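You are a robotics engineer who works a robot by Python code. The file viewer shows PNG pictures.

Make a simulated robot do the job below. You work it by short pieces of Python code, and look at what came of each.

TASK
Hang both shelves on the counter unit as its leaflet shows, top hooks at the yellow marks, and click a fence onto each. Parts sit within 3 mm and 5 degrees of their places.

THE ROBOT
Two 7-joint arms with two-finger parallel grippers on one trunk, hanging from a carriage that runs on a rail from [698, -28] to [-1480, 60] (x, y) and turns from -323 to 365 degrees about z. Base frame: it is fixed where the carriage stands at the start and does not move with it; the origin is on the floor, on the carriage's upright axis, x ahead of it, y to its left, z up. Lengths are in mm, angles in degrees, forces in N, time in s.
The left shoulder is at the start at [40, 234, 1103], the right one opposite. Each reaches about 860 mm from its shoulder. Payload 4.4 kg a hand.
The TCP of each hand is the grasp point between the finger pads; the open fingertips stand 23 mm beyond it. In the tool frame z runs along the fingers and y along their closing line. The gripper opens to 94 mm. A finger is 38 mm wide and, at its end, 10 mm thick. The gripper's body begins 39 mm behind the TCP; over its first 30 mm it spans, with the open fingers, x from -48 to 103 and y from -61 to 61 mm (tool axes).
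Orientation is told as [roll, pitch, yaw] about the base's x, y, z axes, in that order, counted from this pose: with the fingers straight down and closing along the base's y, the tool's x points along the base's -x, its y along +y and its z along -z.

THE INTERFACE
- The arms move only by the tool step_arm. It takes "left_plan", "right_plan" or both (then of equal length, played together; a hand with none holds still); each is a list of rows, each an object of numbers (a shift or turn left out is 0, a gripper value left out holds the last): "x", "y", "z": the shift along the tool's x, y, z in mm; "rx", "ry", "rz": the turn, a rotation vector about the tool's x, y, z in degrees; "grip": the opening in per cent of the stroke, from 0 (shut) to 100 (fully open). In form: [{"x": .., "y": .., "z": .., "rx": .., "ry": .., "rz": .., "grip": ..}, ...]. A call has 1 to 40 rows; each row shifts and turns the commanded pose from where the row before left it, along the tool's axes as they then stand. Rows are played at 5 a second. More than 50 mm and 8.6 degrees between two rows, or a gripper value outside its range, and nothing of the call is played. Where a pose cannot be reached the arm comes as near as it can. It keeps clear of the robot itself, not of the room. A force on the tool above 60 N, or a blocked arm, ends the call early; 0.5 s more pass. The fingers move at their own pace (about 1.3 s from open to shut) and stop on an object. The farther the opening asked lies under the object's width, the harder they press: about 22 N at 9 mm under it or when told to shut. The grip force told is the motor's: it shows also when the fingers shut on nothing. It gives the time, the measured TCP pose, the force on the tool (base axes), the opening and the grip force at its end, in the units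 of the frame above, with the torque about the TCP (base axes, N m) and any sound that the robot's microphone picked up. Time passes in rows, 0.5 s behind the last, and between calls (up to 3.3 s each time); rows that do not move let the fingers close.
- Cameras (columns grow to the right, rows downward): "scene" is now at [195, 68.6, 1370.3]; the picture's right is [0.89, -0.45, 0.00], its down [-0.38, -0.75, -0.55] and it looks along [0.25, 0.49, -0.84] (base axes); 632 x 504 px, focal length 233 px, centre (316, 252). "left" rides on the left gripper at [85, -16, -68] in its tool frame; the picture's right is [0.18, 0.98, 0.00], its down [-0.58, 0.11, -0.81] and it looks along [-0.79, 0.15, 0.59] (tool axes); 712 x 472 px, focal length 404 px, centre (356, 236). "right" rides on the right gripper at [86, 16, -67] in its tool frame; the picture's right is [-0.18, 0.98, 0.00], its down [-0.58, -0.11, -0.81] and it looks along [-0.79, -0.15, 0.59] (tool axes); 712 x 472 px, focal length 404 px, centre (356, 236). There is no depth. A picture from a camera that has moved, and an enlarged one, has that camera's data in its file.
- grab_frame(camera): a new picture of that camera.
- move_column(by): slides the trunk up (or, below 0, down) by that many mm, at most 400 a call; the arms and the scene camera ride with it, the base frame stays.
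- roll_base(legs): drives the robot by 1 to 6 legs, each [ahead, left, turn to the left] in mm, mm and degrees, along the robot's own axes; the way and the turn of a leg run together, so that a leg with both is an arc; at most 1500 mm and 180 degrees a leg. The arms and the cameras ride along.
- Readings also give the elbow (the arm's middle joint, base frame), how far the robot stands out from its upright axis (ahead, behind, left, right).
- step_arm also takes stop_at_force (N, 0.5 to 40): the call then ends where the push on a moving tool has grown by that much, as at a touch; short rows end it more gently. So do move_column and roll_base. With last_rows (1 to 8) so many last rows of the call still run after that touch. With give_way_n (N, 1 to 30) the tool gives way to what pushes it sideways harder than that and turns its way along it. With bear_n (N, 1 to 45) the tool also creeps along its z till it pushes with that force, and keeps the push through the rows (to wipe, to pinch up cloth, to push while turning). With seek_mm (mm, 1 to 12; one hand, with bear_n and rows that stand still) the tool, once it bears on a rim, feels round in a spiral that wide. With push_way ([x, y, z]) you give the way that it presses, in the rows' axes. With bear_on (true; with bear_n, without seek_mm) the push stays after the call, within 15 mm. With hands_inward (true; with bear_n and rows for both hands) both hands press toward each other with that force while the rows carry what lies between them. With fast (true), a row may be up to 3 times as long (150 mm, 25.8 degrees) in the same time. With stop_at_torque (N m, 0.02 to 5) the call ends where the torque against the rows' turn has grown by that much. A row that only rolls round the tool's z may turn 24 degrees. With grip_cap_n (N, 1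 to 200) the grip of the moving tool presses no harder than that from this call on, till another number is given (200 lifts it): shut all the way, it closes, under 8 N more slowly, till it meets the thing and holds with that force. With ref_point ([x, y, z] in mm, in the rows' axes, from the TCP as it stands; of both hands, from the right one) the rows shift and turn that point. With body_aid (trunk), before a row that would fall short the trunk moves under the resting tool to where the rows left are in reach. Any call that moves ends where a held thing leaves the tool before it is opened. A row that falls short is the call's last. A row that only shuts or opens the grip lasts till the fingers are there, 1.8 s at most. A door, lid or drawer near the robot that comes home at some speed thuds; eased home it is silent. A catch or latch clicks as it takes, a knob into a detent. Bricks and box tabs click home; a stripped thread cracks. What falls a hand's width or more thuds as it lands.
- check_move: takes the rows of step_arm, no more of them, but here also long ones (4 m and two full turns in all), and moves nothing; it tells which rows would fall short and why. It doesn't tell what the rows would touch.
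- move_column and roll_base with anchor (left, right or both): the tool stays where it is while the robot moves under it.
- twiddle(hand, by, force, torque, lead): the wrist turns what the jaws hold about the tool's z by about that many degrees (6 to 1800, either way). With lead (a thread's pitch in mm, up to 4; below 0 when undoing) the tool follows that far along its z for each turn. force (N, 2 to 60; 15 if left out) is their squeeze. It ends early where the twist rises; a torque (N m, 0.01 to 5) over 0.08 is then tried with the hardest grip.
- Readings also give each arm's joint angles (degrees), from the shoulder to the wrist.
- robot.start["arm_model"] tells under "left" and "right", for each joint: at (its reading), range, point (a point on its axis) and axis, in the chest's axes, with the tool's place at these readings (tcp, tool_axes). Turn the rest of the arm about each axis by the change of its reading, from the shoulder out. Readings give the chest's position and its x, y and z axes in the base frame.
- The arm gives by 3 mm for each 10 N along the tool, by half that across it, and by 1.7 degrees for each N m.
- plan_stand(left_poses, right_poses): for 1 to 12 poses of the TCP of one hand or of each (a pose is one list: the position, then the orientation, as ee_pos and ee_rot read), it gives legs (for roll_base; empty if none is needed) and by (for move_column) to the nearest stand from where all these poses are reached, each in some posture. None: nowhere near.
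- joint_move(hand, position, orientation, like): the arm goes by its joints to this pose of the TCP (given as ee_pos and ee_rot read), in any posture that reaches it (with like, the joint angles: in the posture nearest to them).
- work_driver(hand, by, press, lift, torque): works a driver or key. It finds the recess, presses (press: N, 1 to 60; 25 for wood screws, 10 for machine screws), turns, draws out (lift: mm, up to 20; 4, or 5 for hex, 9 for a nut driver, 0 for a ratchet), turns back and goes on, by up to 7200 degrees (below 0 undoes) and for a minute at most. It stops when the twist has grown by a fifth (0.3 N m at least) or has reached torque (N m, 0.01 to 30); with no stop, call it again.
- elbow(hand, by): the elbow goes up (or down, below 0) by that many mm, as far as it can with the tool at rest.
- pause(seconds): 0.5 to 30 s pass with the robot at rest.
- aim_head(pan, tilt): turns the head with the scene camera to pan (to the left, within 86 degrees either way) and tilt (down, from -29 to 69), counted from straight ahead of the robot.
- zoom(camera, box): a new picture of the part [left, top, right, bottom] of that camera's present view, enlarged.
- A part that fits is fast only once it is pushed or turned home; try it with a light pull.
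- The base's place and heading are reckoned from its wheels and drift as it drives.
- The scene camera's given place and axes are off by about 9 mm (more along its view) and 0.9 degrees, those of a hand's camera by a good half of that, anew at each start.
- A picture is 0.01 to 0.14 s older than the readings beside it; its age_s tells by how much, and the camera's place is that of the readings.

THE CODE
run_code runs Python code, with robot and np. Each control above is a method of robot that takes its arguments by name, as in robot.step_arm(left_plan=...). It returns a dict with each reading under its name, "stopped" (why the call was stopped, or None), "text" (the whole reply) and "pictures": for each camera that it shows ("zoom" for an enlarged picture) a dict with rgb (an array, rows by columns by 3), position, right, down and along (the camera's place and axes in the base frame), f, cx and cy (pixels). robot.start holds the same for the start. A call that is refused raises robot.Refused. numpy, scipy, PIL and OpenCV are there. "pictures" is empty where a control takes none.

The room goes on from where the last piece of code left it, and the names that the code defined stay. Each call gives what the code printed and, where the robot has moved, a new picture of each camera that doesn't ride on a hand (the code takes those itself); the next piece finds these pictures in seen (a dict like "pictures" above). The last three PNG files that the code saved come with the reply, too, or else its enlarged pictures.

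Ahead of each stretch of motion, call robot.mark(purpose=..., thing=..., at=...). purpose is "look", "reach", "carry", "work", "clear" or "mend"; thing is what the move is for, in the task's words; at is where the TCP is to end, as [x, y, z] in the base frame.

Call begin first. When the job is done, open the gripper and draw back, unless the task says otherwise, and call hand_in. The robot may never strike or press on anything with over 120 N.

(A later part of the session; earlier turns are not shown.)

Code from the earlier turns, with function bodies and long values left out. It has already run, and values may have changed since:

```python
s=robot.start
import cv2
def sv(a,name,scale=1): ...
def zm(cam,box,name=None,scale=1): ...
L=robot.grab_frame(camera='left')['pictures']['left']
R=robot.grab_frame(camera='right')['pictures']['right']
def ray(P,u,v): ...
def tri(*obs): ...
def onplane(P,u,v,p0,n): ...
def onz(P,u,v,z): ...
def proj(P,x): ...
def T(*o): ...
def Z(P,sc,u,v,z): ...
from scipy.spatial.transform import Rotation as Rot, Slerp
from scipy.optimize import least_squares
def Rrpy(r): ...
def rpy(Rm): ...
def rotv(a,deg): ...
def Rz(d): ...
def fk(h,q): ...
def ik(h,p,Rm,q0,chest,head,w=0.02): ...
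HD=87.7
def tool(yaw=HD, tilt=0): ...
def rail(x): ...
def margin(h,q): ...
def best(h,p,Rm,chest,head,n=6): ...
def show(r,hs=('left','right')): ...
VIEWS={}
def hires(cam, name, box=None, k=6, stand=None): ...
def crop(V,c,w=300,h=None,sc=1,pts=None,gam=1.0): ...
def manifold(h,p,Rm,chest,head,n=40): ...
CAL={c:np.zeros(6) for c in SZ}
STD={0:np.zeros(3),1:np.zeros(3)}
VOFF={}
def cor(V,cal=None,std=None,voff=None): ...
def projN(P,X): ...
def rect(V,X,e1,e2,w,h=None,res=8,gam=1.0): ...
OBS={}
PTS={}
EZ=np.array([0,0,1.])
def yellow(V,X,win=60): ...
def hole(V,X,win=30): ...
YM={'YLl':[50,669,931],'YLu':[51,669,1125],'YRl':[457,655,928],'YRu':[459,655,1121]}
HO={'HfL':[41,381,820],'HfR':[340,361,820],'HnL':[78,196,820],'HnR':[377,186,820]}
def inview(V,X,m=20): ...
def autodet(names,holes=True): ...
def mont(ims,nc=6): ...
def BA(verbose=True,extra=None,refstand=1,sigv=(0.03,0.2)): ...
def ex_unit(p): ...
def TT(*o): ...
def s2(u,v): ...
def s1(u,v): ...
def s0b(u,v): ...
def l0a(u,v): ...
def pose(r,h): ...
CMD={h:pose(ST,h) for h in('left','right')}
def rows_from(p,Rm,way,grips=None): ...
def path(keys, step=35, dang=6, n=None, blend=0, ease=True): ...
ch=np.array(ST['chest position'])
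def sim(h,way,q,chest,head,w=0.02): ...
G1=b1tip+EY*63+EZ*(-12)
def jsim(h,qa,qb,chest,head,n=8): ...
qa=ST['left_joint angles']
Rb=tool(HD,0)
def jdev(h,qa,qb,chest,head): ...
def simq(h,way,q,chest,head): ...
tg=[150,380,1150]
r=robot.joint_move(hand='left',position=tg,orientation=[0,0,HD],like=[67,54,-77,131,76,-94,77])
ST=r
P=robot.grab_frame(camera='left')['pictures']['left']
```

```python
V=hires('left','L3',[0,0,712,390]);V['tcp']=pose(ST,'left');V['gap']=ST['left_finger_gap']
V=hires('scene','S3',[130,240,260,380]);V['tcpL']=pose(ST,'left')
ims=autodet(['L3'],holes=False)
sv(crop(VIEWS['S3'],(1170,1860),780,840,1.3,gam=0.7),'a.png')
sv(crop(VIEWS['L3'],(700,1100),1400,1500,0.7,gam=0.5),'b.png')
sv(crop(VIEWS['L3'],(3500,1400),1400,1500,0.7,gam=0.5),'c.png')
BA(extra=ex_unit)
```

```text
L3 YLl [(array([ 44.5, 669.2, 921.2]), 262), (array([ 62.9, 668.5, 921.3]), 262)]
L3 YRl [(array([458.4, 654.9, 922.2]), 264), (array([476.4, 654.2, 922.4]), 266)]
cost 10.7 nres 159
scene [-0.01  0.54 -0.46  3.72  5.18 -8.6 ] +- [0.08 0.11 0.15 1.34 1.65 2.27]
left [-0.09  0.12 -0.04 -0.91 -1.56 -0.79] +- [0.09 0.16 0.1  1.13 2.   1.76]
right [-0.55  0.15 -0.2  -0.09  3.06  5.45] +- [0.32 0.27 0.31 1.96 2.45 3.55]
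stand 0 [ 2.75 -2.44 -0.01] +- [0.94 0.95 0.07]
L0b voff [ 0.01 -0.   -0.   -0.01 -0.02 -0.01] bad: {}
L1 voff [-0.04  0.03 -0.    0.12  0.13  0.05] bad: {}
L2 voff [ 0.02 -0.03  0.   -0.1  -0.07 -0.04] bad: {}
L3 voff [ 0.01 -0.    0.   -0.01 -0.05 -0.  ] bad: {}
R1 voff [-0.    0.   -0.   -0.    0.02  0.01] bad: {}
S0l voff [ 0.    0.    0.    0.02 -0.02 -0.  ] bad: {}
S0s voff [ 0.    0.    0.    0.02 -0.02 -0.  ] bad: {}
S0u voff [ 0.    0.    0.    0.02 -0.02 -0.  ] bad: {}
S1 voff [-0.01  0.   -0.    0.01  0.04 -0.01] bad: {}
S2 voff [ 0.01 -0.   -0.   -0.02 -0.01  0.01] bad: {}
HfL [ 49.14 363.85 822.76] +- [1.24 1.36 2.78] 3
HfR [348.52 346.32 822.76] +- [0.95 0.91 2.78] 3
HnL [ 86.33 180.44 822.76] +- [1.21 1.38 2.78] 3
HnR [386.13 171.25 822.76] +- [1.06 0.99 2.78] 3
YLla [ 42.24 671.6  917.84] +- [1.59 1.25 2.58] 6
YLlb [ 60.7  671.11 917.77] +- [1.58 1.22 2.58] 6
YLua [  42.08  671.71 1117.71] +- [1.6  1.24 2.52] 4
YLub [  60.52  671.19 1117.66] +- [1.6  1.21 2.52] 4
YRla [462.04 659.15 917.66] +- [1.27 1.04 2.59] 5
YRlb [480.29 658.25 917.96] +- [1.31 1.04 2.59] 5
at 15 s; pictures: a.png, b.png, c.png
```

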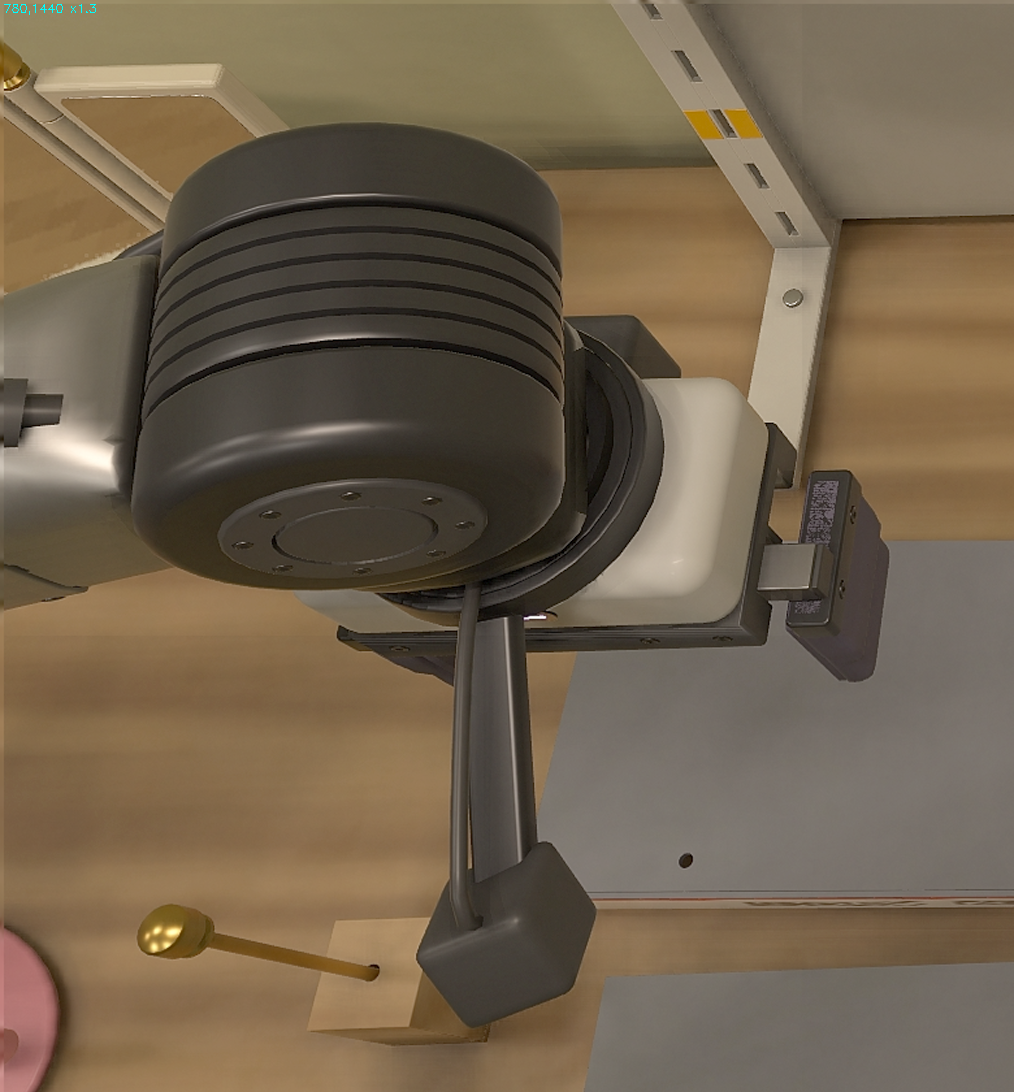

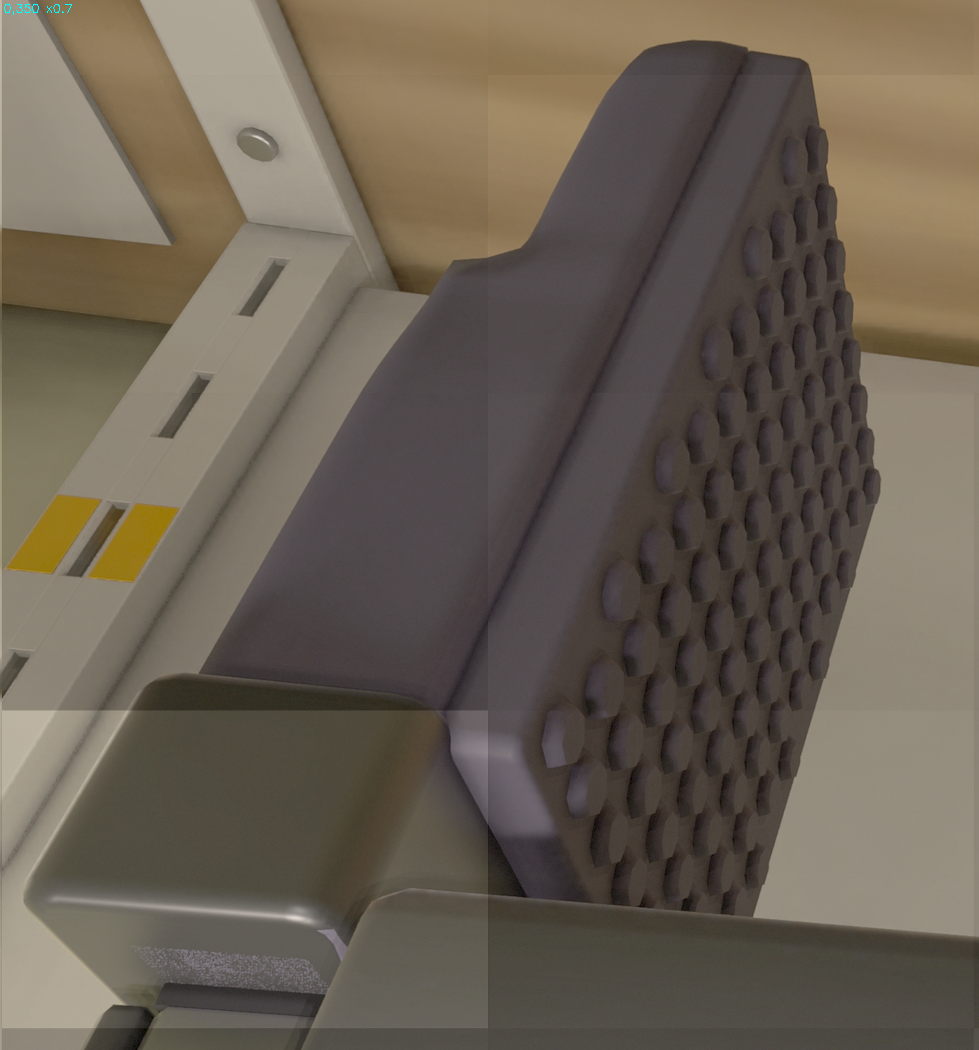

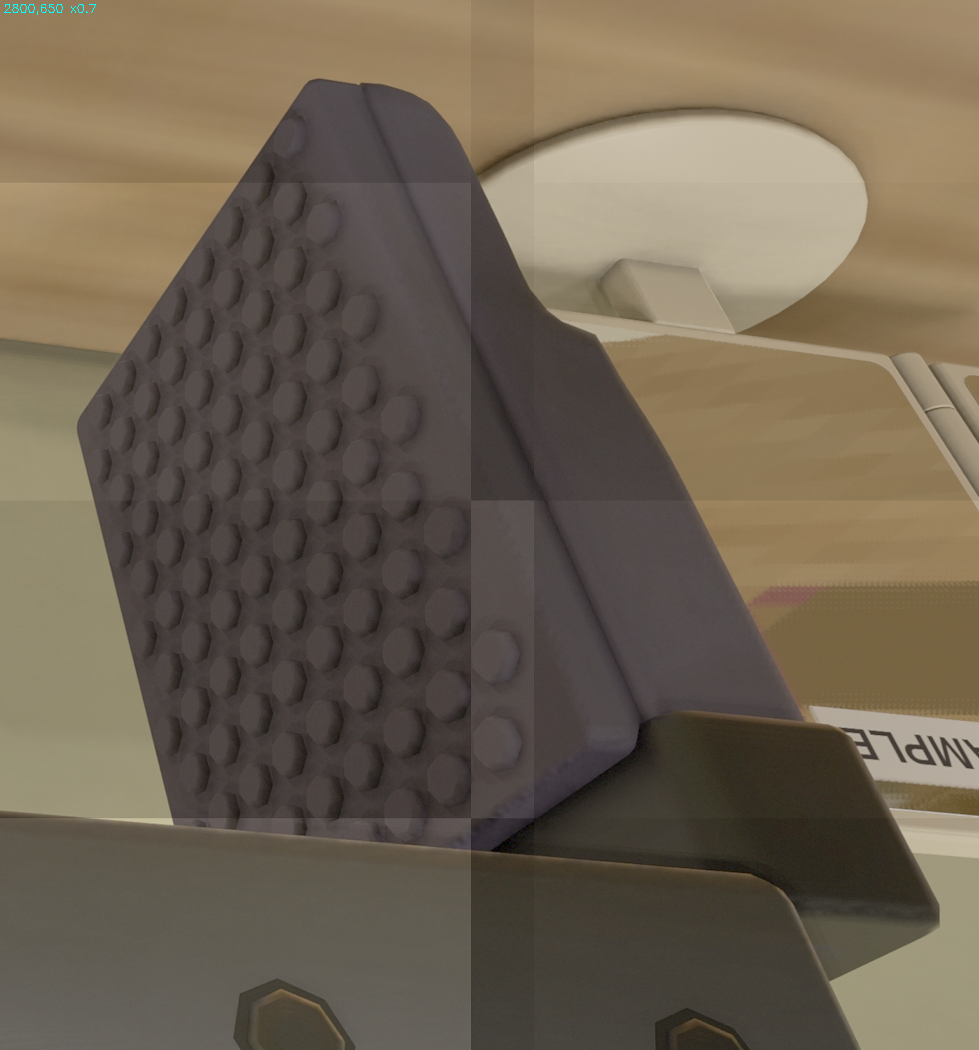

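```python
def mv(h,keys,grip=None,step=40,dang=6,n=None,blend=0,ease=True,hold=0,chk=True,frm=None,quiet=False,**kw):
    # keys: list of (p,R) after the start; rows are reckoned from the commanded pose
    global ST
    p0,R0_=frm or CMD[h]
    way=path([(p0,R0_)]+list(keys),step=step,dang=dang,n=n,blend=blend,ease=ease)
    way+= [way[-1]]*hold
    g=None if grip is None else (list(grip) if np.ndim(grip) else [grip]*len(way))
    rows=rows_from(p0,R0_,way,g)
    if chk:
        c=robot.check_move(**{h+'_plan':rows})['text']
        if not c.startswith('every row'): print('NOT MOVED:',c);return None
    r=robot.step_arm(**{h+'_plan':rows},**kw);ST=r
    if r['stopped']: CMD[h]=pose(r,h)
    else:
        if frm is None: CMD[h]=(np.array(way[-1][0]),way[-1][1])
        else: CMD[h]=(CMD[h][0]+way[-1][0]-p0,way[-1][1]@R0_.T@CMD[h][1])
    if not quiet: show(r,[h])
    return r
b1t=TT(s2(1029,977),s1(717,1015),s0b(489,681),l0a(203,137));b1n=TT(s2(1001,753),s1(629,535),s0b(220,322),l0a(706,240));print(b1t,b1n)
EX=Rz(-1.75)@np.array([1.,0,0]);EY=Rz(-1.75)@np.array([0,1.,0]);HD=88.25;Rb=tool(HD,0)
G1=b1t[0]+EY*63-EZ*12;print(G1)
r=mv('left',[(G1+[0,0,100],Rb)],grip=45,step=42)
P=robot.grab_frame(camera='left')['pictures']['left'];sv(P['rgb'],'a.png',1.5)
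```

```text
(array([515.56, 168.16, 856.85]), [1.0, 0.5, 1.1, 0.7]) (array([520.33, 306.34, 856.98]), [1.2, 0.4, 0.7, 0.3])
[517.48 231.13 844.85]
t 18.3 stopped: None
left [517.5, 232.1, 943.5] [0.0, 0.0, 88.3] F [1.1, 0.2, -0.7] T [0.0, 0.02, 0.01] gap 41.9 0.0 
   q [45.1, -6.7, -96.7, 92.0, 45.6, -91.3, 103.3] elb [197.6, 297.4, 1121.5]
at 18 s; pictures: scene, a.png
```

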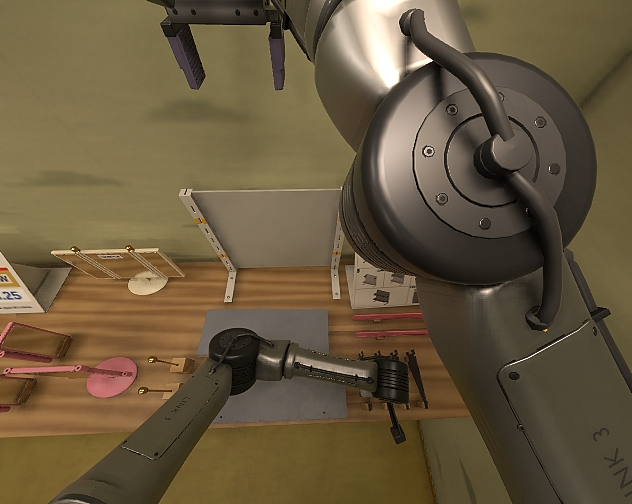

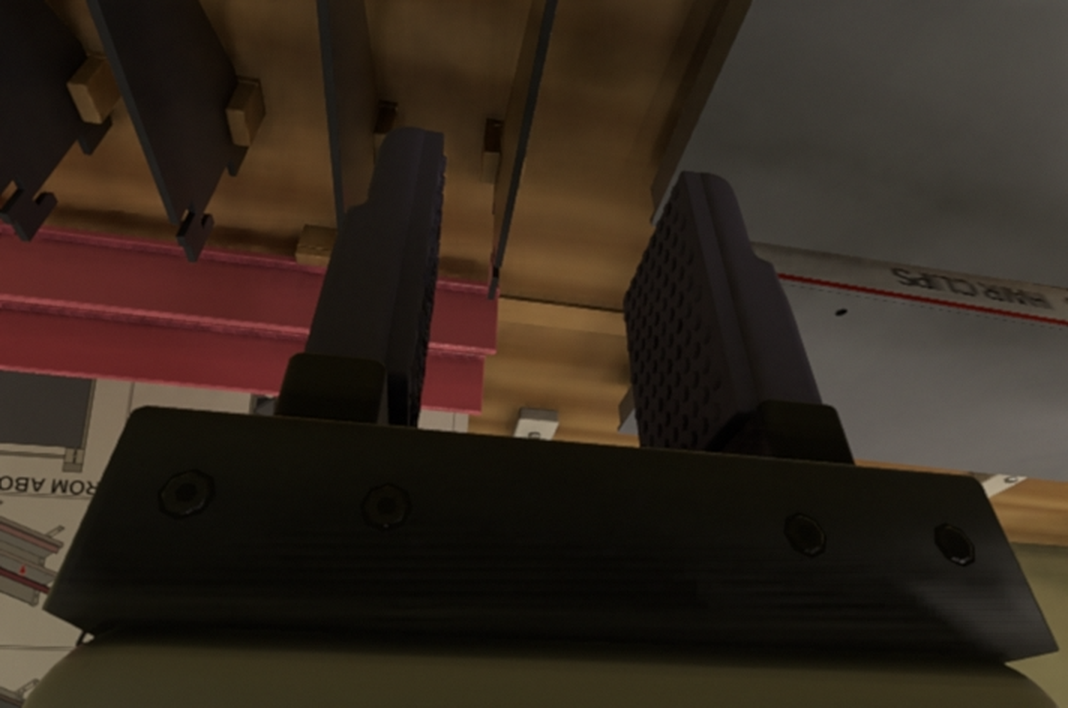

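```python
V=hires('left','L4',[0,0,712,340]);V['tcp']=pose(ST,'left');V['gap']=ST['left_finger_gap']
print(ST['chest position'],ST['right_ee_pos'],ST['right_joint angles'])
sv(crop(V,(3200,1000),2100,2000,0.55,gam=0.55),'a.png')
sv(crop(V,(1150,900),2300,1800,0.55,gam=0.55),'b.png')
```

```text
[334.9, -13.2, 1382.4] [282.5, 566.8, 1537.1] [120.3, -20.5, -89.4, 15.3, -71.6, 114.3, -140.0]
at 18 s; pictures: a.png, b.png
```

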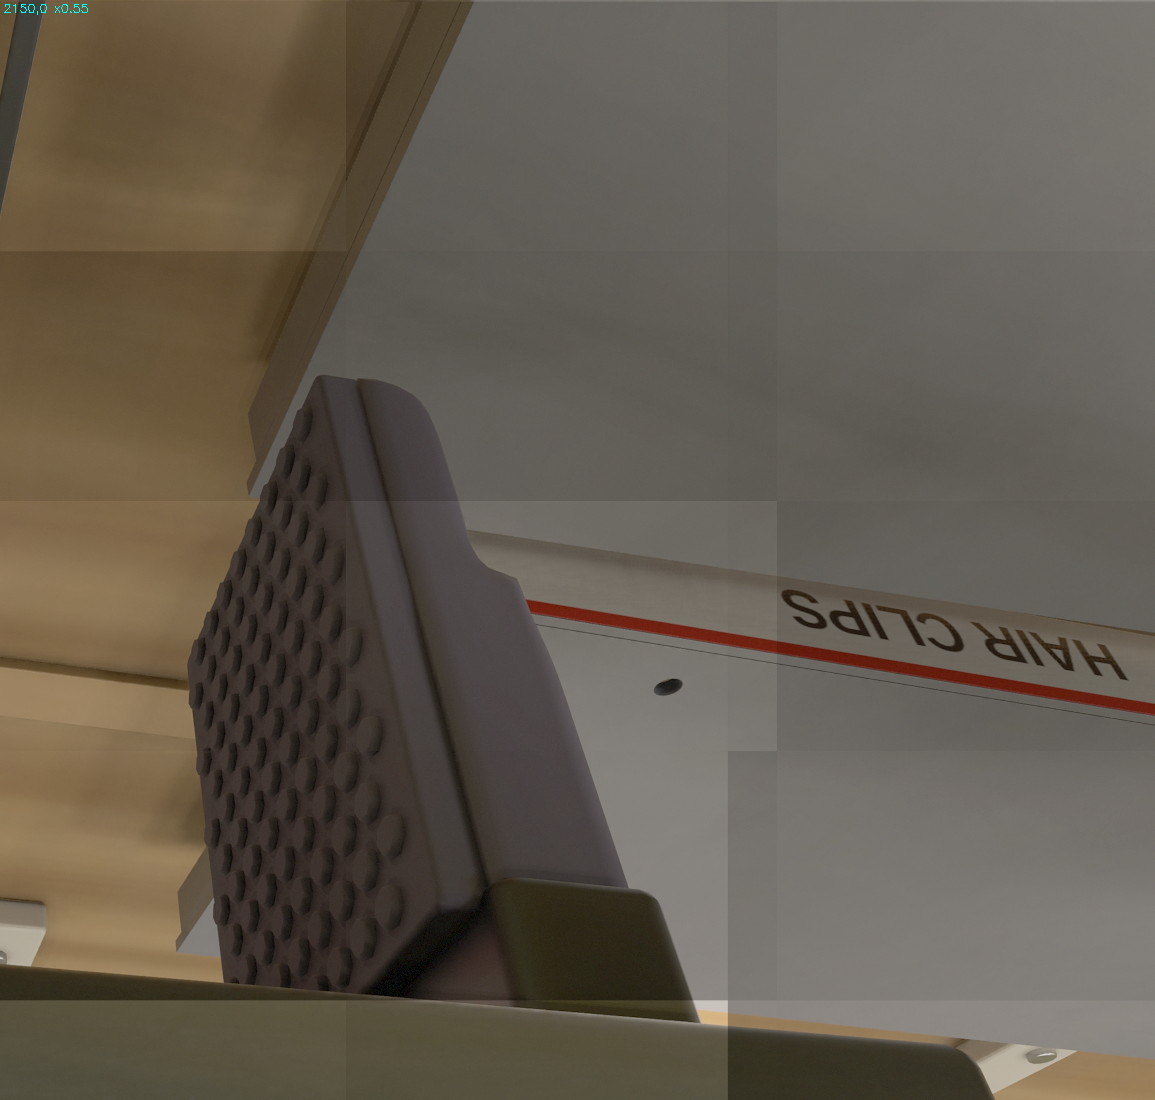

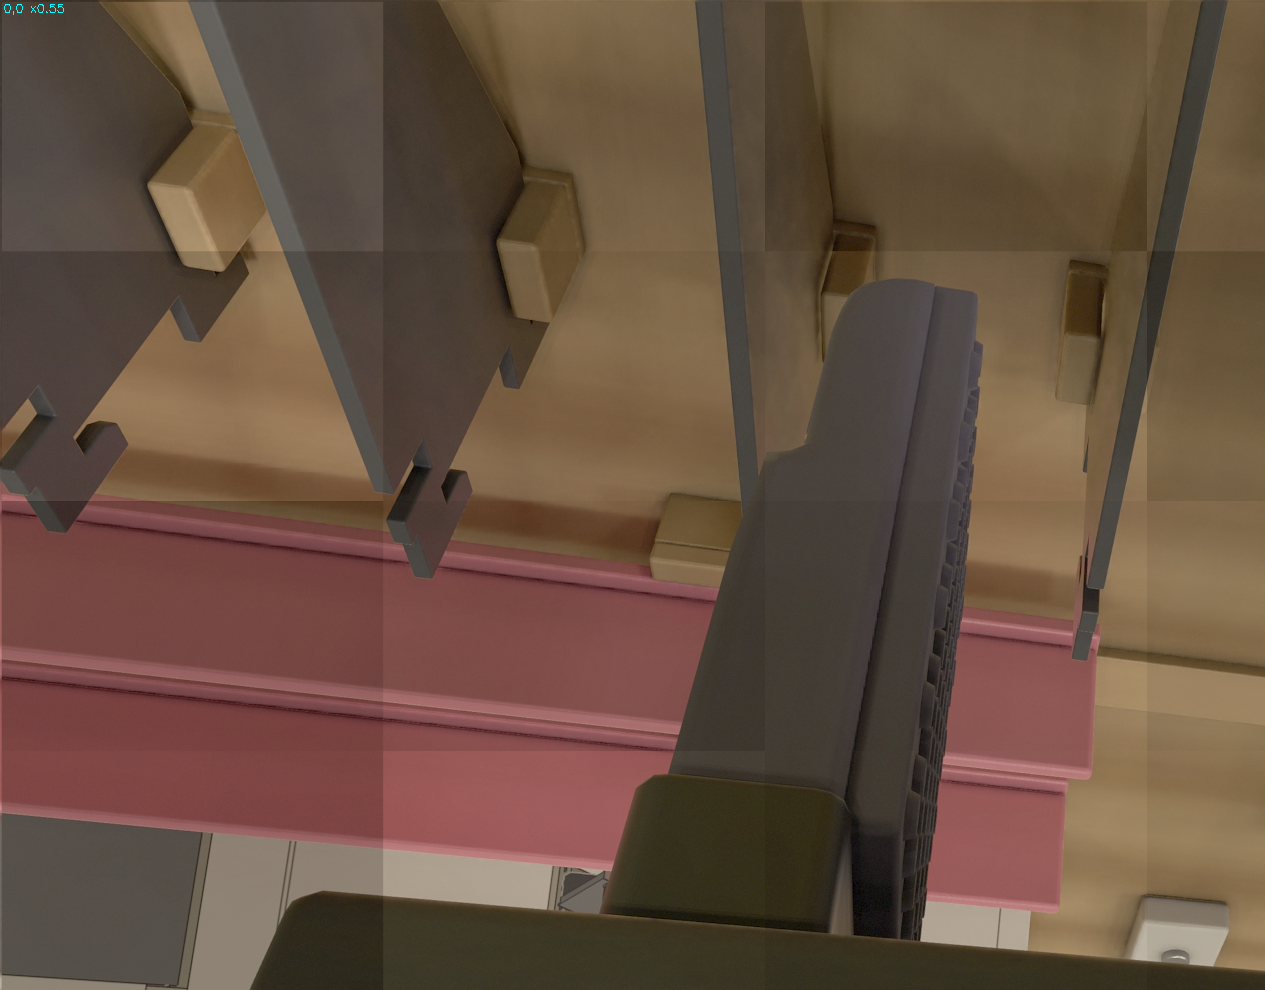

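```python
def l4(u,v): return ('L4',u/0.55,v/0.55)
FE={}
FE['K1']=TT(l4(1081,659),s1(614,476),s0b(184,277),l0a(781,250))[0]
FE['K3']=TT(l4(425,577),s2(1139,720),s0b(460,168),l0a(775,545))[0]
FE['K4']=TT(l4(56,531),s2(1211,718),s0b(589,117),l0a(771,664))[0]
FE['N1']=TT(l4(1096,588),s1(629,535),s0b(220,322),l0a(706,240))[0]
FE['N3']=TT(l4(383,492),s2(1146,747),s0b(498,208),l0a(711,540))[0]
FE['T1']=b1t[0]
print(FE)
def pick(keys,views,w=50,sc=4,name='a.png',gam=0.6,src=None):
    ims=[];src=src or FE
    for k in keys:
        for n in views:
            V=VIEWS[n];u=projN(cor(V),src[k]);im=crop(V,u,w,w,sc,pts=[u],gam=gam) if inview(V,src[k],5) else np.zeros((w*sc,w*sc,3),np.uint8)
            cv2.putText(im,k+' '+n,(3,w*sc-5),cv2.FONT_HERSHEY_SIMPLEX,0.4,(0,255,255),1);ims.append(im)
    sv(mont(ims,len(views)),name)
pick(['K1','N1','K3','N3','K4','T1'],['L4','S1','S2','S0b','L0a'])
```

```text
{'K1': array([520.98, 326.82, 853.39]), 'K3': array([631.7 , 323.81, 852.63]), 'K4': array([687.36, 321.87, 852.62]), 'N1': array([520.41, 305.68, 855.78]), 'N3': array([631.41, 303.42, 854.6 ]), 'T1': array([515.56, 168.16, 856.85])}
at 18 s; pictures: a.png
```

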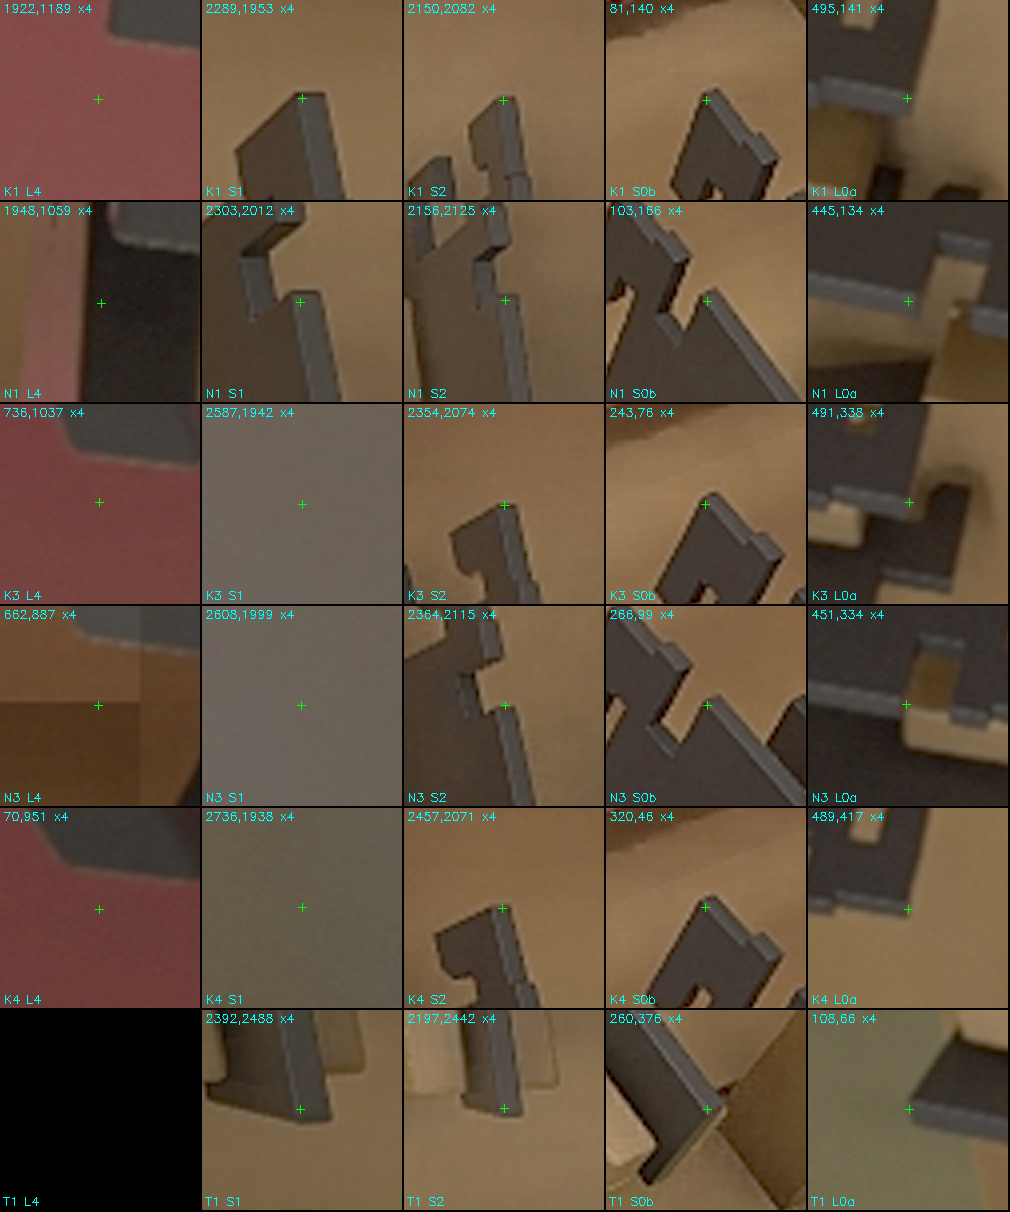

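```python
LAST={}
def pick(keys,views,w=50,sc=4,name='a.png',gam=0.6,src=None,pairs=None,nc=None):
    ims=[];src=src or {**FE,**PTS};tiles=[]
    for k,n in (pairs or [(k,n) for k in keys for n in views]):
        V=VIEWS[n];u=projN(cor(V),src[k]);im=crop(V,u,w,w,sc,pts=[u],gam=gam) if inview(V,src[k],5) else np.zeros((int(w*sc),int(w*sc),3),np.uint8)
        cv2.putText(im,k+' '+n,(3,int(w*sc)-5),cv2.FONT_HERSHEY_SIMPLEX,0.4,(0,255,255),1);ims.append(im)
        tiles.append((k,n,int(round(u[0]-w/2)),int(round(u[1]-w/2))))
    nc=nc or len(views);sv(mont(ims,nc),name);LAST[name]=(tiles,nc,int(w*sc)+2,sc)
def take(name,*pp):
    tiles,nc,pt,sc=LAST[name]
    for u,v in pp:
        i,j=int(v//pt),int(u//pt);k,n,x0,y0=tiles[i*nc+j]
        OBS[(n,k)]=np.array([x0+(u-j*pt)/sc,y0+(v-i*pt)/sc]);PTS.setdefault(k,FE.get(k))
pick(['K1','N1','K3','N3','K4','T1'],['L4','S1','S2','S0b','L0a'],src=FE)
take('a.png',(312,93),(508,97),(711,91),(910,104),(305,292),(506,296),(709,292),(918,308),(506,504),(709,496),(910,509),(505,707),(711,700),(907,703),(503,905),(708,899),(906,907),(315,1120),(508,1115),(717,1107),(912,1109))
for k,q in dict(K1=(1081,659),K3=(425,577),K4=(56,531),N1=(1096,588),N3=(383,492)).items(): OBS[('L4',k)]=np.array(q)/0.55
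for k in HO: HO[k]=PTS[k].copy()
for k in YM:
    if k+'a' in PTS and k!='YRu': YM[k]=(PTS[k+'a']+PTS[k+'b'])/2
YM['YRu']=YM['YRl']+[0,0,200]
bl,im=hole(VIEWS['L4'],HO['HfR']);print(bl);OBS[('L4','HfR')]=projN(cor(VIEWS['L4']),bl[0][0])
BA(extra=ex_unit)
pick(['K1','N1','K3','N3','K4','HfR'],['L4'],w=100,sc=3,nc=3)
```

```text
[(array([349.53, 341.45, 822.76]), np.float64(26.3125))]
cost 18.8 nres 219
scene [ 0.06  0.7  -0.09  3.65  6.37 -7.6 ] +- [0.07 0.07 0.06 1.08 1.55 2.18]
left [-0.15 -0.1   0.18 -2.05 -1.03  0.43] +- [0.07 0.09 0.05 0.83 1.97 1.63]
right [-0.54  0.02 -0.25 -1.1   3.07  4.94] +- [0.31 0.26 0.31 1.93 2.44 3.47]
stand 0 [ 1.17 -1.53 -0.04] +- [0.78 0.76 0.05]
L0a voff [ 0.01 -0.   -0.   -0.02 -0.03 -0.01] bad: {}
L0b voff [ 0.01 -0.   -0.   -0.02 -0.03 -0.01] bad: {}
L1 voff [-0.06  0.05 -0.01  0.16  0.19  0.07] bad: {}
L2 voff [ 0.01 -0.03 -0.01 -0.08 -0.05 -0.01] bad: {}
L3 voff [ 0.05 -0.01  0.01 -0.03 -0.25 -0.05] bad: {}
L4 voff [-0.01 -0.    0.   -0.04  0.12  0.  ] bad: {}
R1 voff [-0.    0.   -0.   -0.01  0.02  0.01] bad: {}
S0b voff [ 0.    0.    0.    0.01 -0.02  0.02] bad: {}
S0l voff [ 0.    0.    0.    0.01 -0.02  0.02] bad: {}
S0s voff [ 0.    0.    0.    0.01 -0.02  0.02] bad: {}
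S0u voff [ 0.    0.    0.    0.01 -0.02  0.02] bad: {}
S1 voff [ 0.   -0.    0.   -0.01  0.04  0.02] bad: {}
S2 voff [-0.01  0.   -0.    0.01 -0.01 -0.04] bad: {}
HfL [ 48.9  366.7  820.41] +- [0.89 0.91 2.45] 3
HfR [348.84 346.95 820.39] +- [0.77 0.76 2.45] 4
HnL [ 85.   182.63 820.42] +- [0.93 0.92 2.45] 3
HnR [385.23 171.34 820.41] +- [0.78 0.81 2.45] 3
K1 [521.19 325.81 853.61] +- [0.7  0.8  2.46] 5
K3 [631.23 321.91 853.58] +- [0.76 0.93 2.49] 4
K4 [686.3  319.53 853.97] +- [0.86 0.97 2.5 ] 4
N1 [520.53 305.26 855.73] +- [0.7  0.79 2.46] 5
N3 [630.98 301.46 855.38] +- [0.77 0.92 2.5 ] 4
T1 [515.1  166.67 855.93] +- [0.88 0.85 2.77] 4
YLla [ 45.06 673.64 917.59] +- [0.86 1.01 2.52] 6
YLlb [ 63.52 673.02 917.53] +- [0.86 1.   2.52] 6
YLua [  45.    673.71 1117.26] +- [0.86 1.   2.48] 4
YLub [  63.45  673.06 1117.21] +- [0.86 0.99 2.48] 4
YRla [464.28 658.22 917.48] +- [0.82 0.83 2.52] 5
YRlb [482.64 657.36 917.64] +- [0.84 0.84 2.52] 5
at 18 s; pictures: a.png
```

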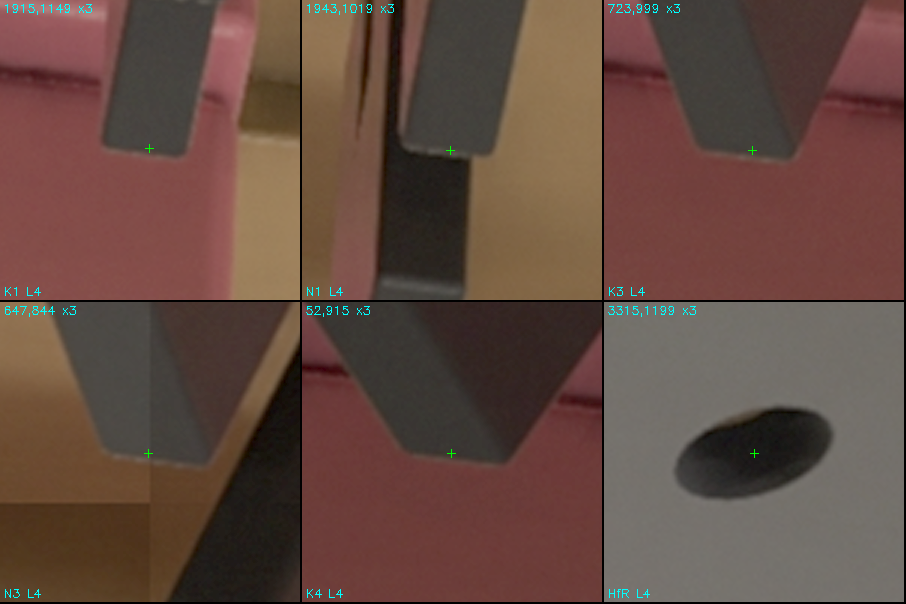

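```python
take('a.png',(145,153),(449,152),(746,155),(156,460),(456,459))
def mount(V):
    p,Rm=V['tcp'];return Rm.T@(V['position']-p),Rm.T@np.array([V['right'],V['down'],V['along']]).T
L['tcp']=pose(s,'left');R['tcp']=pose(s,'right')
for V in (L,VIEWS['L3'],VIEWS['L4'],R): a,b=mount(V);print(a,np.round(b.T,4).tolist())
ims=[]
for n,c in [('L3',(747/0.7,350+47/0.7)),('L3',(2800+362/0.7,650+85/0.7)),('L4',(934/0.55,282/0.55)),('L4',(2150+358/0.55,379/0.55)),
            ('L3',(806/0.7,350+60/0.7)),('L3',(2800+312/0.7,650+80/0.7)),('L4',(976/0.55,293/0.55)),('L4',(2150+320/0.55,376/0.55))]:
    ims.append(crop(VIEWS[n],c,100,100,3,gam=0.5))
sv(mont(ims,4),'a.png')
```

```text
[ 85.   -17.72 -69.97] [[0.1848, 0.9828, -0.0008], [-0.5806, 0.1086, -0.8069], [-0.793, 0.1496, 0.5906]]
[ 86.37 -15.23 -69.5 ] [[0.184, 0.9829, 0.0009], [-0.5818, 0.1095, -0.8059], [-0.7923, 0.1477, 0.5919]]
[ 86.3  -14.67 -69.3 ] [[0.1842, 0.9829, 0.0022], [-0.5828, 0.1109, -0.8051], [-0.7915, 0.147, 0.5932]]
[ 87.07  15.35 -68.9 ] [[-0.1846, 0.9829, -0.0013], [-0.5811, -0.1102, -0.8063], [-0.7926, -0.1481, 0.5914]]
at 18 s; pictures: a.png
```

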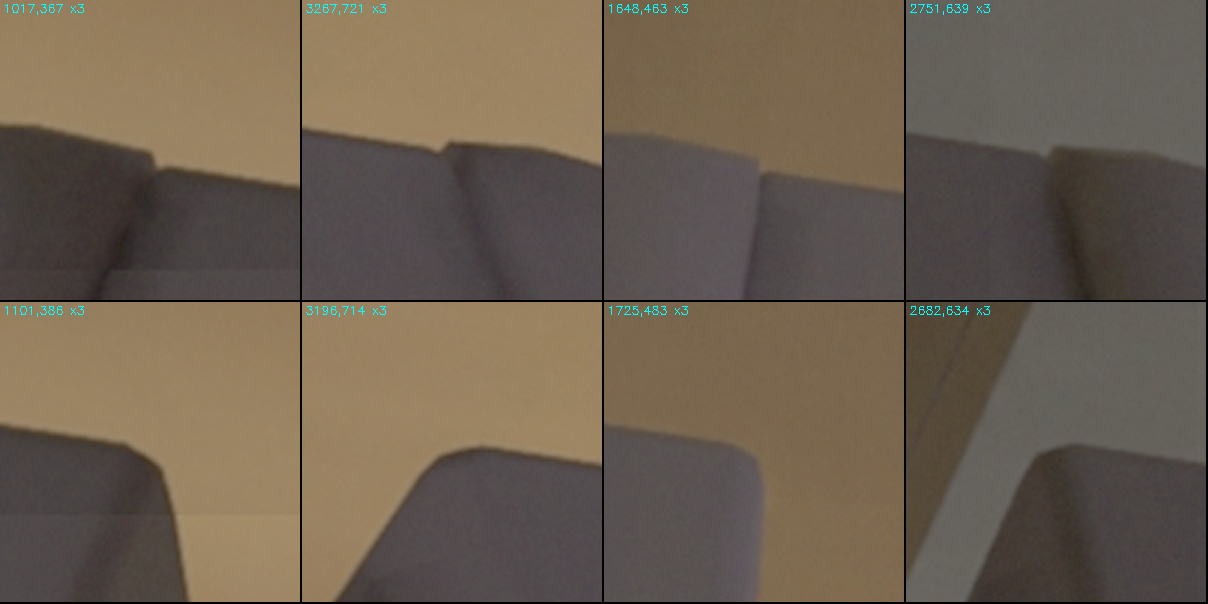

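```python
for n,p,r_ in [('L1',[-66.8,312.0,1287.9],[-0.1,0,86.1]),('L2',[-67.6,311.9,1568.3],[-0.1,0,86.1]),('R1',[283.7,567.4,1256.1],[-0.1,0,86.0]),('R2',[282.2,566.8,1536.7],[-0.1,0,86.0])]:
    VIEWS[n]['tcp']=(np.array(p),Rrpy(r_));a,b=mount(VIEWS[n]);print(n,VIEWS[n]['position'],a,np.round(b.T,4).tolist())
print(VIEWS['S1']['position'],VIEWS['S2']['position'],VIEWS['S3']['position'],seen['scene']['position'])
for n in('S1','S2','S3'): print(VIEWS[n]['along'].tolist(),VIEWS[n]['right'].tolist())
g=robot.grab_frame(camera='right');print(g['text']);print(g['pictures']['right']['position'],g.keys())
```

```text
L1 [ -57.   225.4 1356.3] [ 85.73 -15.79 -68.37] [[0.1826, 0.9832, -0.0005], [-0.5821, 0.1077, -0.806], [-0.7924, 0.1474, 0.592]]
L2 [ -57.7  224.8 1637. ] [ 86.22 -15.92 -68.67] [[0.1848, 0.9828, -0.0003], [-0.5822, 0.1092, -0.8056], [-0.7917, 0.149, 0.5924]]
R1 [ 261.8  483.1 1325.5] [ 85.62  15.85 -69.43] [[-0.1832, 0.9832, -0.0026], [-0.5806, -0.1103, -0.8067], [-0.7933, -0.1463, 0.5909]]
R2 [ 259.2  483.6 1603. ] [ 84.6   17.02 -66.33] [[-0.1838, 0.9829, -0.0014], [-0.5822, -0.1101, -0.8056], [-0.792, -0.1472, 0.5926]]
[ 351.2  221.2 1368.9] [ 351.2  221.2 1649.2] [ 351.1  221.2 1648.4] [ 351.2  221.2 1649.2]
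[0.0356, 0.5282, -0.8484] [0.9977, -0.0673, 0.0]
[0.0357, 0.5281, -0.8484] [0.9977, -0.0674, 0.0]
[0.0356, 0.5281, -0.8485] [0.9977, -0.0673, -0.0001]
taken
[ 259.5  483.5 1603.3] dict_keys(['stopped', 'text', 'taken', 'pictures'])
at 18 s; pictures: none, as the robot has not moved
```

```python
def orth(M): u,_,vt=np.linalg.svd(M);return u@vt
MNT={'left':(np.array([85.9,-16,-68.7]),orth(np.array([[0.1840,0.9829,0],[-0.5816,0.1089,-0.8061],[-0.7924,0.1483,0.5917]]).T)),
     'right':(np.array([85.9,16,-68.7]),orth(np.array([[-0.1840,0.9829,0],[-0.5816,-0.1089,-0.8061],[-0.7924,-0.1483,0.5917]]).T))}
def fuse(V,wt=0.6):
    if 'raw' not in V: V['raw']=(np.array(V['position']),np.array([V['right'],V['down'],V['along']]).T)
    p,Rm=V['tcp'];a,b=MNT[V['cam']];pos=wt*(p+Rm@a)+(1-wt)*V['raw'][0];M=orth(Rm@b+V['raw'][1])
    V.update(position=pos,right=M[:,0],down=M[:,1],along=M[:,2])
for n in('L0a','L0b'): VIEWS[n]['tcp']=pose(s,'left')
for n,V in VIEWS.items():
    if V['cam']!='scene': fuse(V)
def toolcam(V,cal=None):
    c=(cal or CAL)[V['cam']];a,b=MNT[V['cam']];M=b@Rot.from_rotvec(np.radians(c[:3])).as_matrix()
    W=dict(V);W.update(position=a+b@c[3:],right=M[:,0],down=M[:,1],along=M[:,2]);return W
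def truetool(V):
    P=cor(V);Tc=toolcam(V);Mw=np.array([P['right'],P['down'],P['along']]).T;Mt=np.array([Tc['right'],Tc['down'],Tc['along']]).T
    Rm=Mw@Mt.T;return P['position']-Rm@Tc['position'],Rm
FOBS=[('L3',-1,(1017+152/3,367+154/3)),('L3',1,(3267+147/3,721+143/3)),('L4',-1,(1648+153/3,463+160/3)),('L4',1,(2751+146/3,639+147/3))]
FPT=np.array([17.,4,23])
def BA(verbose=True,extra=None,refstand=1,only=None):
    global FPT
    cnt={}
    for (n,k) in OBS: cnt.setdefault(k,set()).add(n)
    keys=[k for k in cnt if len(cnt[k])>=2];obs=[(n,k) for (n,k) in OBS if k in keys]
    views=sorted({n for n,k in obs});stands=[x for x in STD if x!=refstand];cams=list(CAL)
    grp={n:VIEWS[n].get('grp',n[:2] if VIEWS[n]['stand']==0 else n) for n in views};gs=sorted(set(grp.values()))
    gcam={grp[n]:VIEWS[n]['cam'] for n in views};g0={grp[n]:VOFF.get(n,np.zeros(6)) for n in views}
    x0=np.r_[np.concatenate([CAL[c] for c in cams]),np.concatenate([STD[x] for x in stands]),np.concatenate([g0[g] for g in gs]),np.concatenate([PTS[k] for k in keys]),FPT]
    def un(x):
        cal={c:x[6*i:6*i+6] for i,c in enumerate(cams)};o=18
        std={refstand:STD[refstand]};std.update({c:x[o+3*i:o+3*i+3] for i,c in enumerate(stands)});o+=3*len(stands)
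        g={c:x[o+6*i:o+6*i+6] for i,c in enumerate(gs)};o+=6*len(gs)
        return cal,std,g,{k:x[o+3*i:o+3*i+3] for i,k in enumerate(keys)}
    byv={n:[k for (m,k) in obs if m==n] for n in views}
    ob={n:np.array([OBS[(n,k)] for k in byv[n]]) for n in views}
    sgs={n:np.array([(0.6 if k[0] in'YH' else 1.0)*(1 if VIEWS[n]['cam']=='scene' else 1.5) for k in byv[n]])[:,None] for n in views}
    def f(x,det=False):
        cal,std,g,pts=un(x);vo={n:g[grp[n]] for n in views};res=[];d={};fp=x[-3:]
        for n in views:
            P=cor(VIEWS[n],cal,std,vo);e=projN(P,np.array([pts[k] for k in byv[n]]))-ob[n]
            res.append((e/sgs[n]).ravel())
            if det: d[n]=dict(zip(byv[n],e))
        fr=[projN(toolcam(VIEWS[n],cal),[fp[0],sg*(VIEWS[n]['gap']/2+fp[1]),fp[2]])-np.array(uv) for n,sg,uv in FOBS]
        if det: print('finger res',np.round(fr,1).tolist(),fp);return d
        res.append((np.array(fr)/[3,1.5]).ravel());res.append((fp-[17,4,23])/[2,2,0.7])
        for c in cams: res.append(cal[c]/(np.array([.55,.55,.55,4,4,7]) if c=='scene' else np.array([.33,.33,.33,2.5,2.5,4])))
        for c in stands: res.append(std[c]/np.array([5,5,0.7]))
        for c in gs: res.append(g[c]/np.array([0.02]*3+[0.25]*3 if gcam[c]=='scene' else [0.05]*3+[0.5]*3))
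        if extra: res.append(extra(pts))
        return np.concatenate(res)
    r=least_squares(f,x0,loss='soft_l1',f_scale=2.5,x_scale='jac',max_nfev=30)
    cal,std,g,pts=un(r.x);CAL.update(cal);STD.update(std);PTS.update(pts);FPT=r.x[-3:]
    for n in views: VOFF[n]=g[grp[n]]
    C=np.linalg.pinv(r.jac.T@r.jac);sd=un(np.sqrt(np.diag(C)))
    if verbose:
        print('cost',round(r.cost,1),'nres',len(r.fun))
        for c in cams: print(c,CAL[c],'+-',sd[0][c])
        for c in stands: print('stand',c,STD[c],'+-',sd[1][c])
        for n,e in f(r.x,True).items():
            bad={k:v.round(1).tolist() for k,v in e.items() if np.linalg.norm(v)>3}
            if only is None or n in only or bad: print(n,'voff',VOFF[n],'bad:',bad)
        for k in sorted(keys):
            if only is None or any(k.startswith(o) for o in only): print(k,PTS[k],'+-',sd[3][k],len(cnt[k]))
def ex_unit(p):
    r=[]
    def m(k): return (p[k+'a']+p[k+'b'])/2
    ks=[k for k in YM if k+'a' in p]
    if 'YLl' in ks and 'YLu' in ks: r+=list((m('YLu')-m('YLl')-[0,0,200])/0.15)
    if 'YRl' in ks and 'YRu' in ks: r+=list((m('YRu')-m('YRl')-[0,0,200])/0.15)
    if 'YLl' in ks and 'YRl' in ks: r+=[(m('YLl')-m('YRl'))[2]/0.1,(np.linalg.norm(m('YLl')-m('YRl'))-420)/0.2]
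    hs=[k for k in HO if k in p and k[1] in 'fn']
    r+=[(p[k][2]-p[hs[0]][2])/0.15 for k in hs[1:]]
    r+=[(np.linalg.norm(p['HfL']-p['HfR'])-300)/0.2,(np.linalg.norm(p['HnL']-p['HnR'])-300)/0.2]
    r+=[(p['K1'][2]-p[k][2])/0.2 for k in('K3','K4')]+[(p['N1'][2]-p[k][2])/0.2 for k in('N3','T1')]
    return np.array(r)
BA(extra=ex_unit)
for n in('L3','L4'): a,b=truetool(VIEWS[n]);print(n,a,rpy(b),VIEWS[n]['tcp'][0])
```

```text
cost 15.9 nres 238
scene [ 0.03  0.76  0.01  3.71  3.21 -7.82] +- [0.06 0.06 0.06 0.87 1.06 0.99]
left [-0.19 -0.17  0.27 -2.2   1.9   0.64] +- [0.08 0.07 0.04 0.25 0.85 0.91]
right [-0.77  0.01 -0.26 -0.9   4.41  5.07] +- [0.36 0.26 0.32 1.98 2.78 3.8 ]
stand 0 [ 0.49 -0.8   0.  ] +- [0.7  0.61 0.04]
finger res [[-0.6, -0.8], [-1.1, 0.3], [0.9, 0.1], [0.3, 0.5]] [19.86  4.24 23.26]
L0a voff [-0.01  0.01 -0.01  0.05  0.12  0.01] bad: {}
L0b voff [-0.01  0.01 -0.01  0.05  0.12  0.01] bad: {}
L1 voff [-0.03  0.03 -0.    0.26  0.3   0.11] bad: {}
L2 voff [ 0.01 -0.02 -0.01 -0.12 -0.13 -0.03] bad: {}
L3 voff [ 0.04 -0.02  0.   -0.28 -0.53  0.12] bad: {}
L4 voff [-0.    0.02 -0.    0.33  0.11 -0.22] bad: {}
R1 voff [-0.01  0.   -0.01 -0.04  0.15  0.07] bad: {}
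S0b voff [-0.   -0.    0.   -0.01  0.04  0.01] bad: {}
S0l voff [-0.   -0.    0.   -0.01  0.04  0.01] bad: {}
S0s voff [-0.   -0.    0.   -0.01  0.04  0.01] bad: {}
S0u voff [-0.   -0.    0.   -0.01  0.04  0.01] bad: {}
S1 voff [ 0.   -0.    0.   -0.03  0.01  0.05] bad: {}
S2 voff [ 0.    0.   -0.    0.05 -0.04 -0.07] bad: {}
HfL [ 49.95 369.37 823.2 ] +- [0.57 0.99 0.98] 3
HfR [349.31 349.11 823.18] +- [0.56 0.87 0.98] 4
HnL [ 85.55 185.55 823.2 ] +- [0.62 0.97 0.98] 3
HnR [385.31 173.67 823.2 ] +- [0.6  0.88 0.99] 3
K1 [521.67 327.9  856.05] +- [0.48 0.89 0.98] 5
K3 [631.52 323.6  856.02] +- [0.56 0.92 0.99] 4
K4 [686.42 321.38 856.05] +- [0.65 0.93 1.  ] 4
N1 [520.84 307.32 858.01] +- [0.47 0.88 0.98] 5
N3 [630.74 303.04 857.96] +- [0.56 0.91 0.99] 4
T1 [515.21 168.76 858.02] +- [0.6  0.9  0.99] 4
YLla [ 45.89 677.11 918.77] +- [0.61 1.04 1.  ] 6
YLlb [ 64.39 676.42 918.74] +- [0.61 1.03 1.  ] 6
YLua [  45.94  677.11 1118.73] +- [0.61 1.05 0.98] 4
YLub [  64.41  676.38 1118.69] +- [0.61 1.04 0.98] 4
YRla [465.59 660.46 918.71] +- [0.62 0.87 1.01] 5
YRlb [484.01 659.63 918.81] +- [0.64 0.88 1.  ] 5
L3 [ 150.68  379.   1150.04] [ 0.16  0.15 87.68] [ 150.6  379.4 1150.3]
L4 [516.68 231.74 943.88] [-0.06  0.04 88.32] [517.5 232.1 943.5]
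at 18 s; pictures: none, as the robot has not moved
```

```python
EX=Rz(-2.3)@np.array([1.,0,0]);EY=Rz(-2.3)@np.array([0,1.,0]);HD=87.7;Rb=tool(HD,0)
G1=PTS['T1']+EY*64-EZ*12;print(G1)
robot.mark(purpose='reach',thing='bracket',at=G1.round(1).tolist())
r=mv('left',[(G1,Rb)],frm=truetool(VIEWS['L4']),step=25,grip=35)
P=robot.grab_frame(camera='left')['pictures']['left'];sv(P['rgb'],'a.png',1.5)
```

```text
[517.78 232.71 846.02]
t 19.8 stopped: None
left [518.9, 233.0, 846.6] [0.0, 0.2, 87.7] F [0.3, 0.1, -0.3] T [-0.03, 0.0, -0.02] gap 33.2 0.1 
   q [39.1, -8.5, -101.3, 76.0, 41.1, -78.6, 96.7] elb [206.9, 260.5, 1096.6]
at 20 s; pictures: scene, a.png
```

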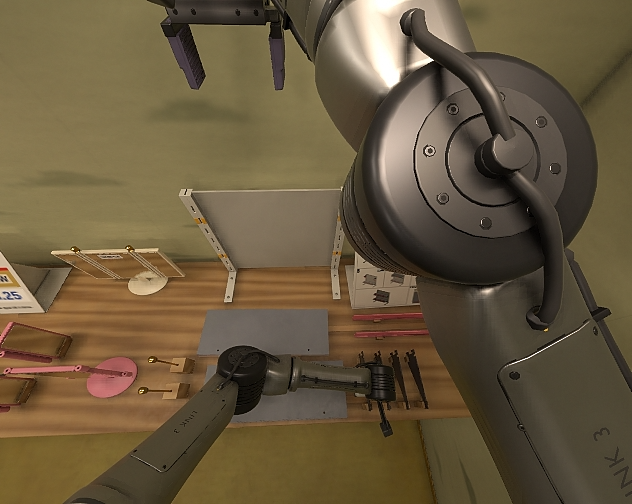

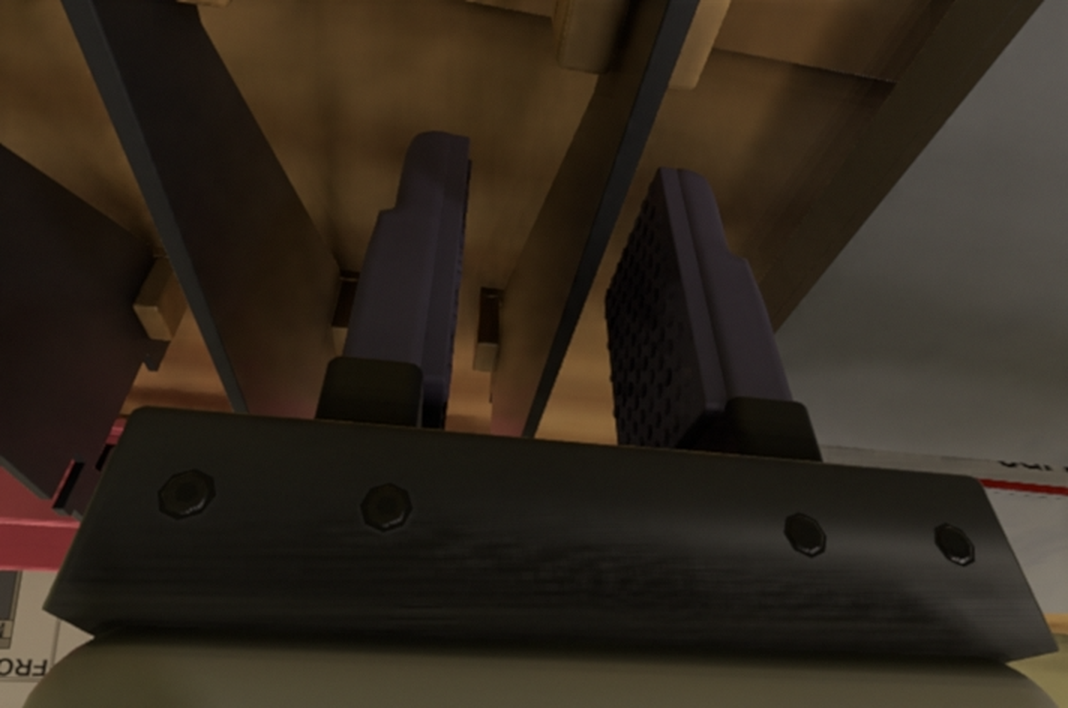

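```python
def hv(h,name,box):
    V=hires(h,name,box);V['tcp']=pose(ST,h);V['gap']=ST[h+'_finger_gap'];fuse(V);return V
def overlay(V,lines,c,w,h,sc,gam=0.6,P=None,col=(0,255,0)):
    P=P or cor(V);im=crop(V,c,w,h,sc,gam=gam);x0=int(round(c[0]-w/2));y0=int(round(c[1]-h/2))
    for ln in lines:
        uv=(projN(P,np.array(ln))-[x0,y0])*sc-0.5
        cv2.polylines(im,[np.round(uv*16).astype(np.int32)],False,col,1,cv2.LINE_AA,4)
    return im
PROF=np.array([(0,0),(138.6,0),(138.6,-14),(144.6,-14),(144.6,0),(149.5,0),(149.5,-2),(159.2,-2),(159.2,-23),(155.5,-23),(153.5,-20),(153.5,-13),(149.5,-13),(149.5,-52),(159.2,-52),(159.2,-73),(155.5,-73),(153.5,-70),(153.5,-63),(149.5,-63),(149.5,-74),(125,-74),(25,-21),(0,-21),(0,0)])
def brk(tip,ey=None,ex=None,ez=EZ):
    ey=EY if ey is None else ey;ex=EX if ex is None else ex
    return [[tip+ey*a+ez*b+ex*d for a,b in PROF] for d in(-1.5,1.5)]
V=hv('left','L5',[0,0,712,350])
ls=sum([brk(PTS['T1']+EX*55*i) for i in range(3)],[])
sv(overlay(V,ls,(1100,1050),2200,2100,0.55),'a.png')
sv(overlay(V,ls,(3150,1050),2200,2100,0.55,gam=0.5),'b.png')
```

```text
at 20 s; pictures: a.png, b.png
```

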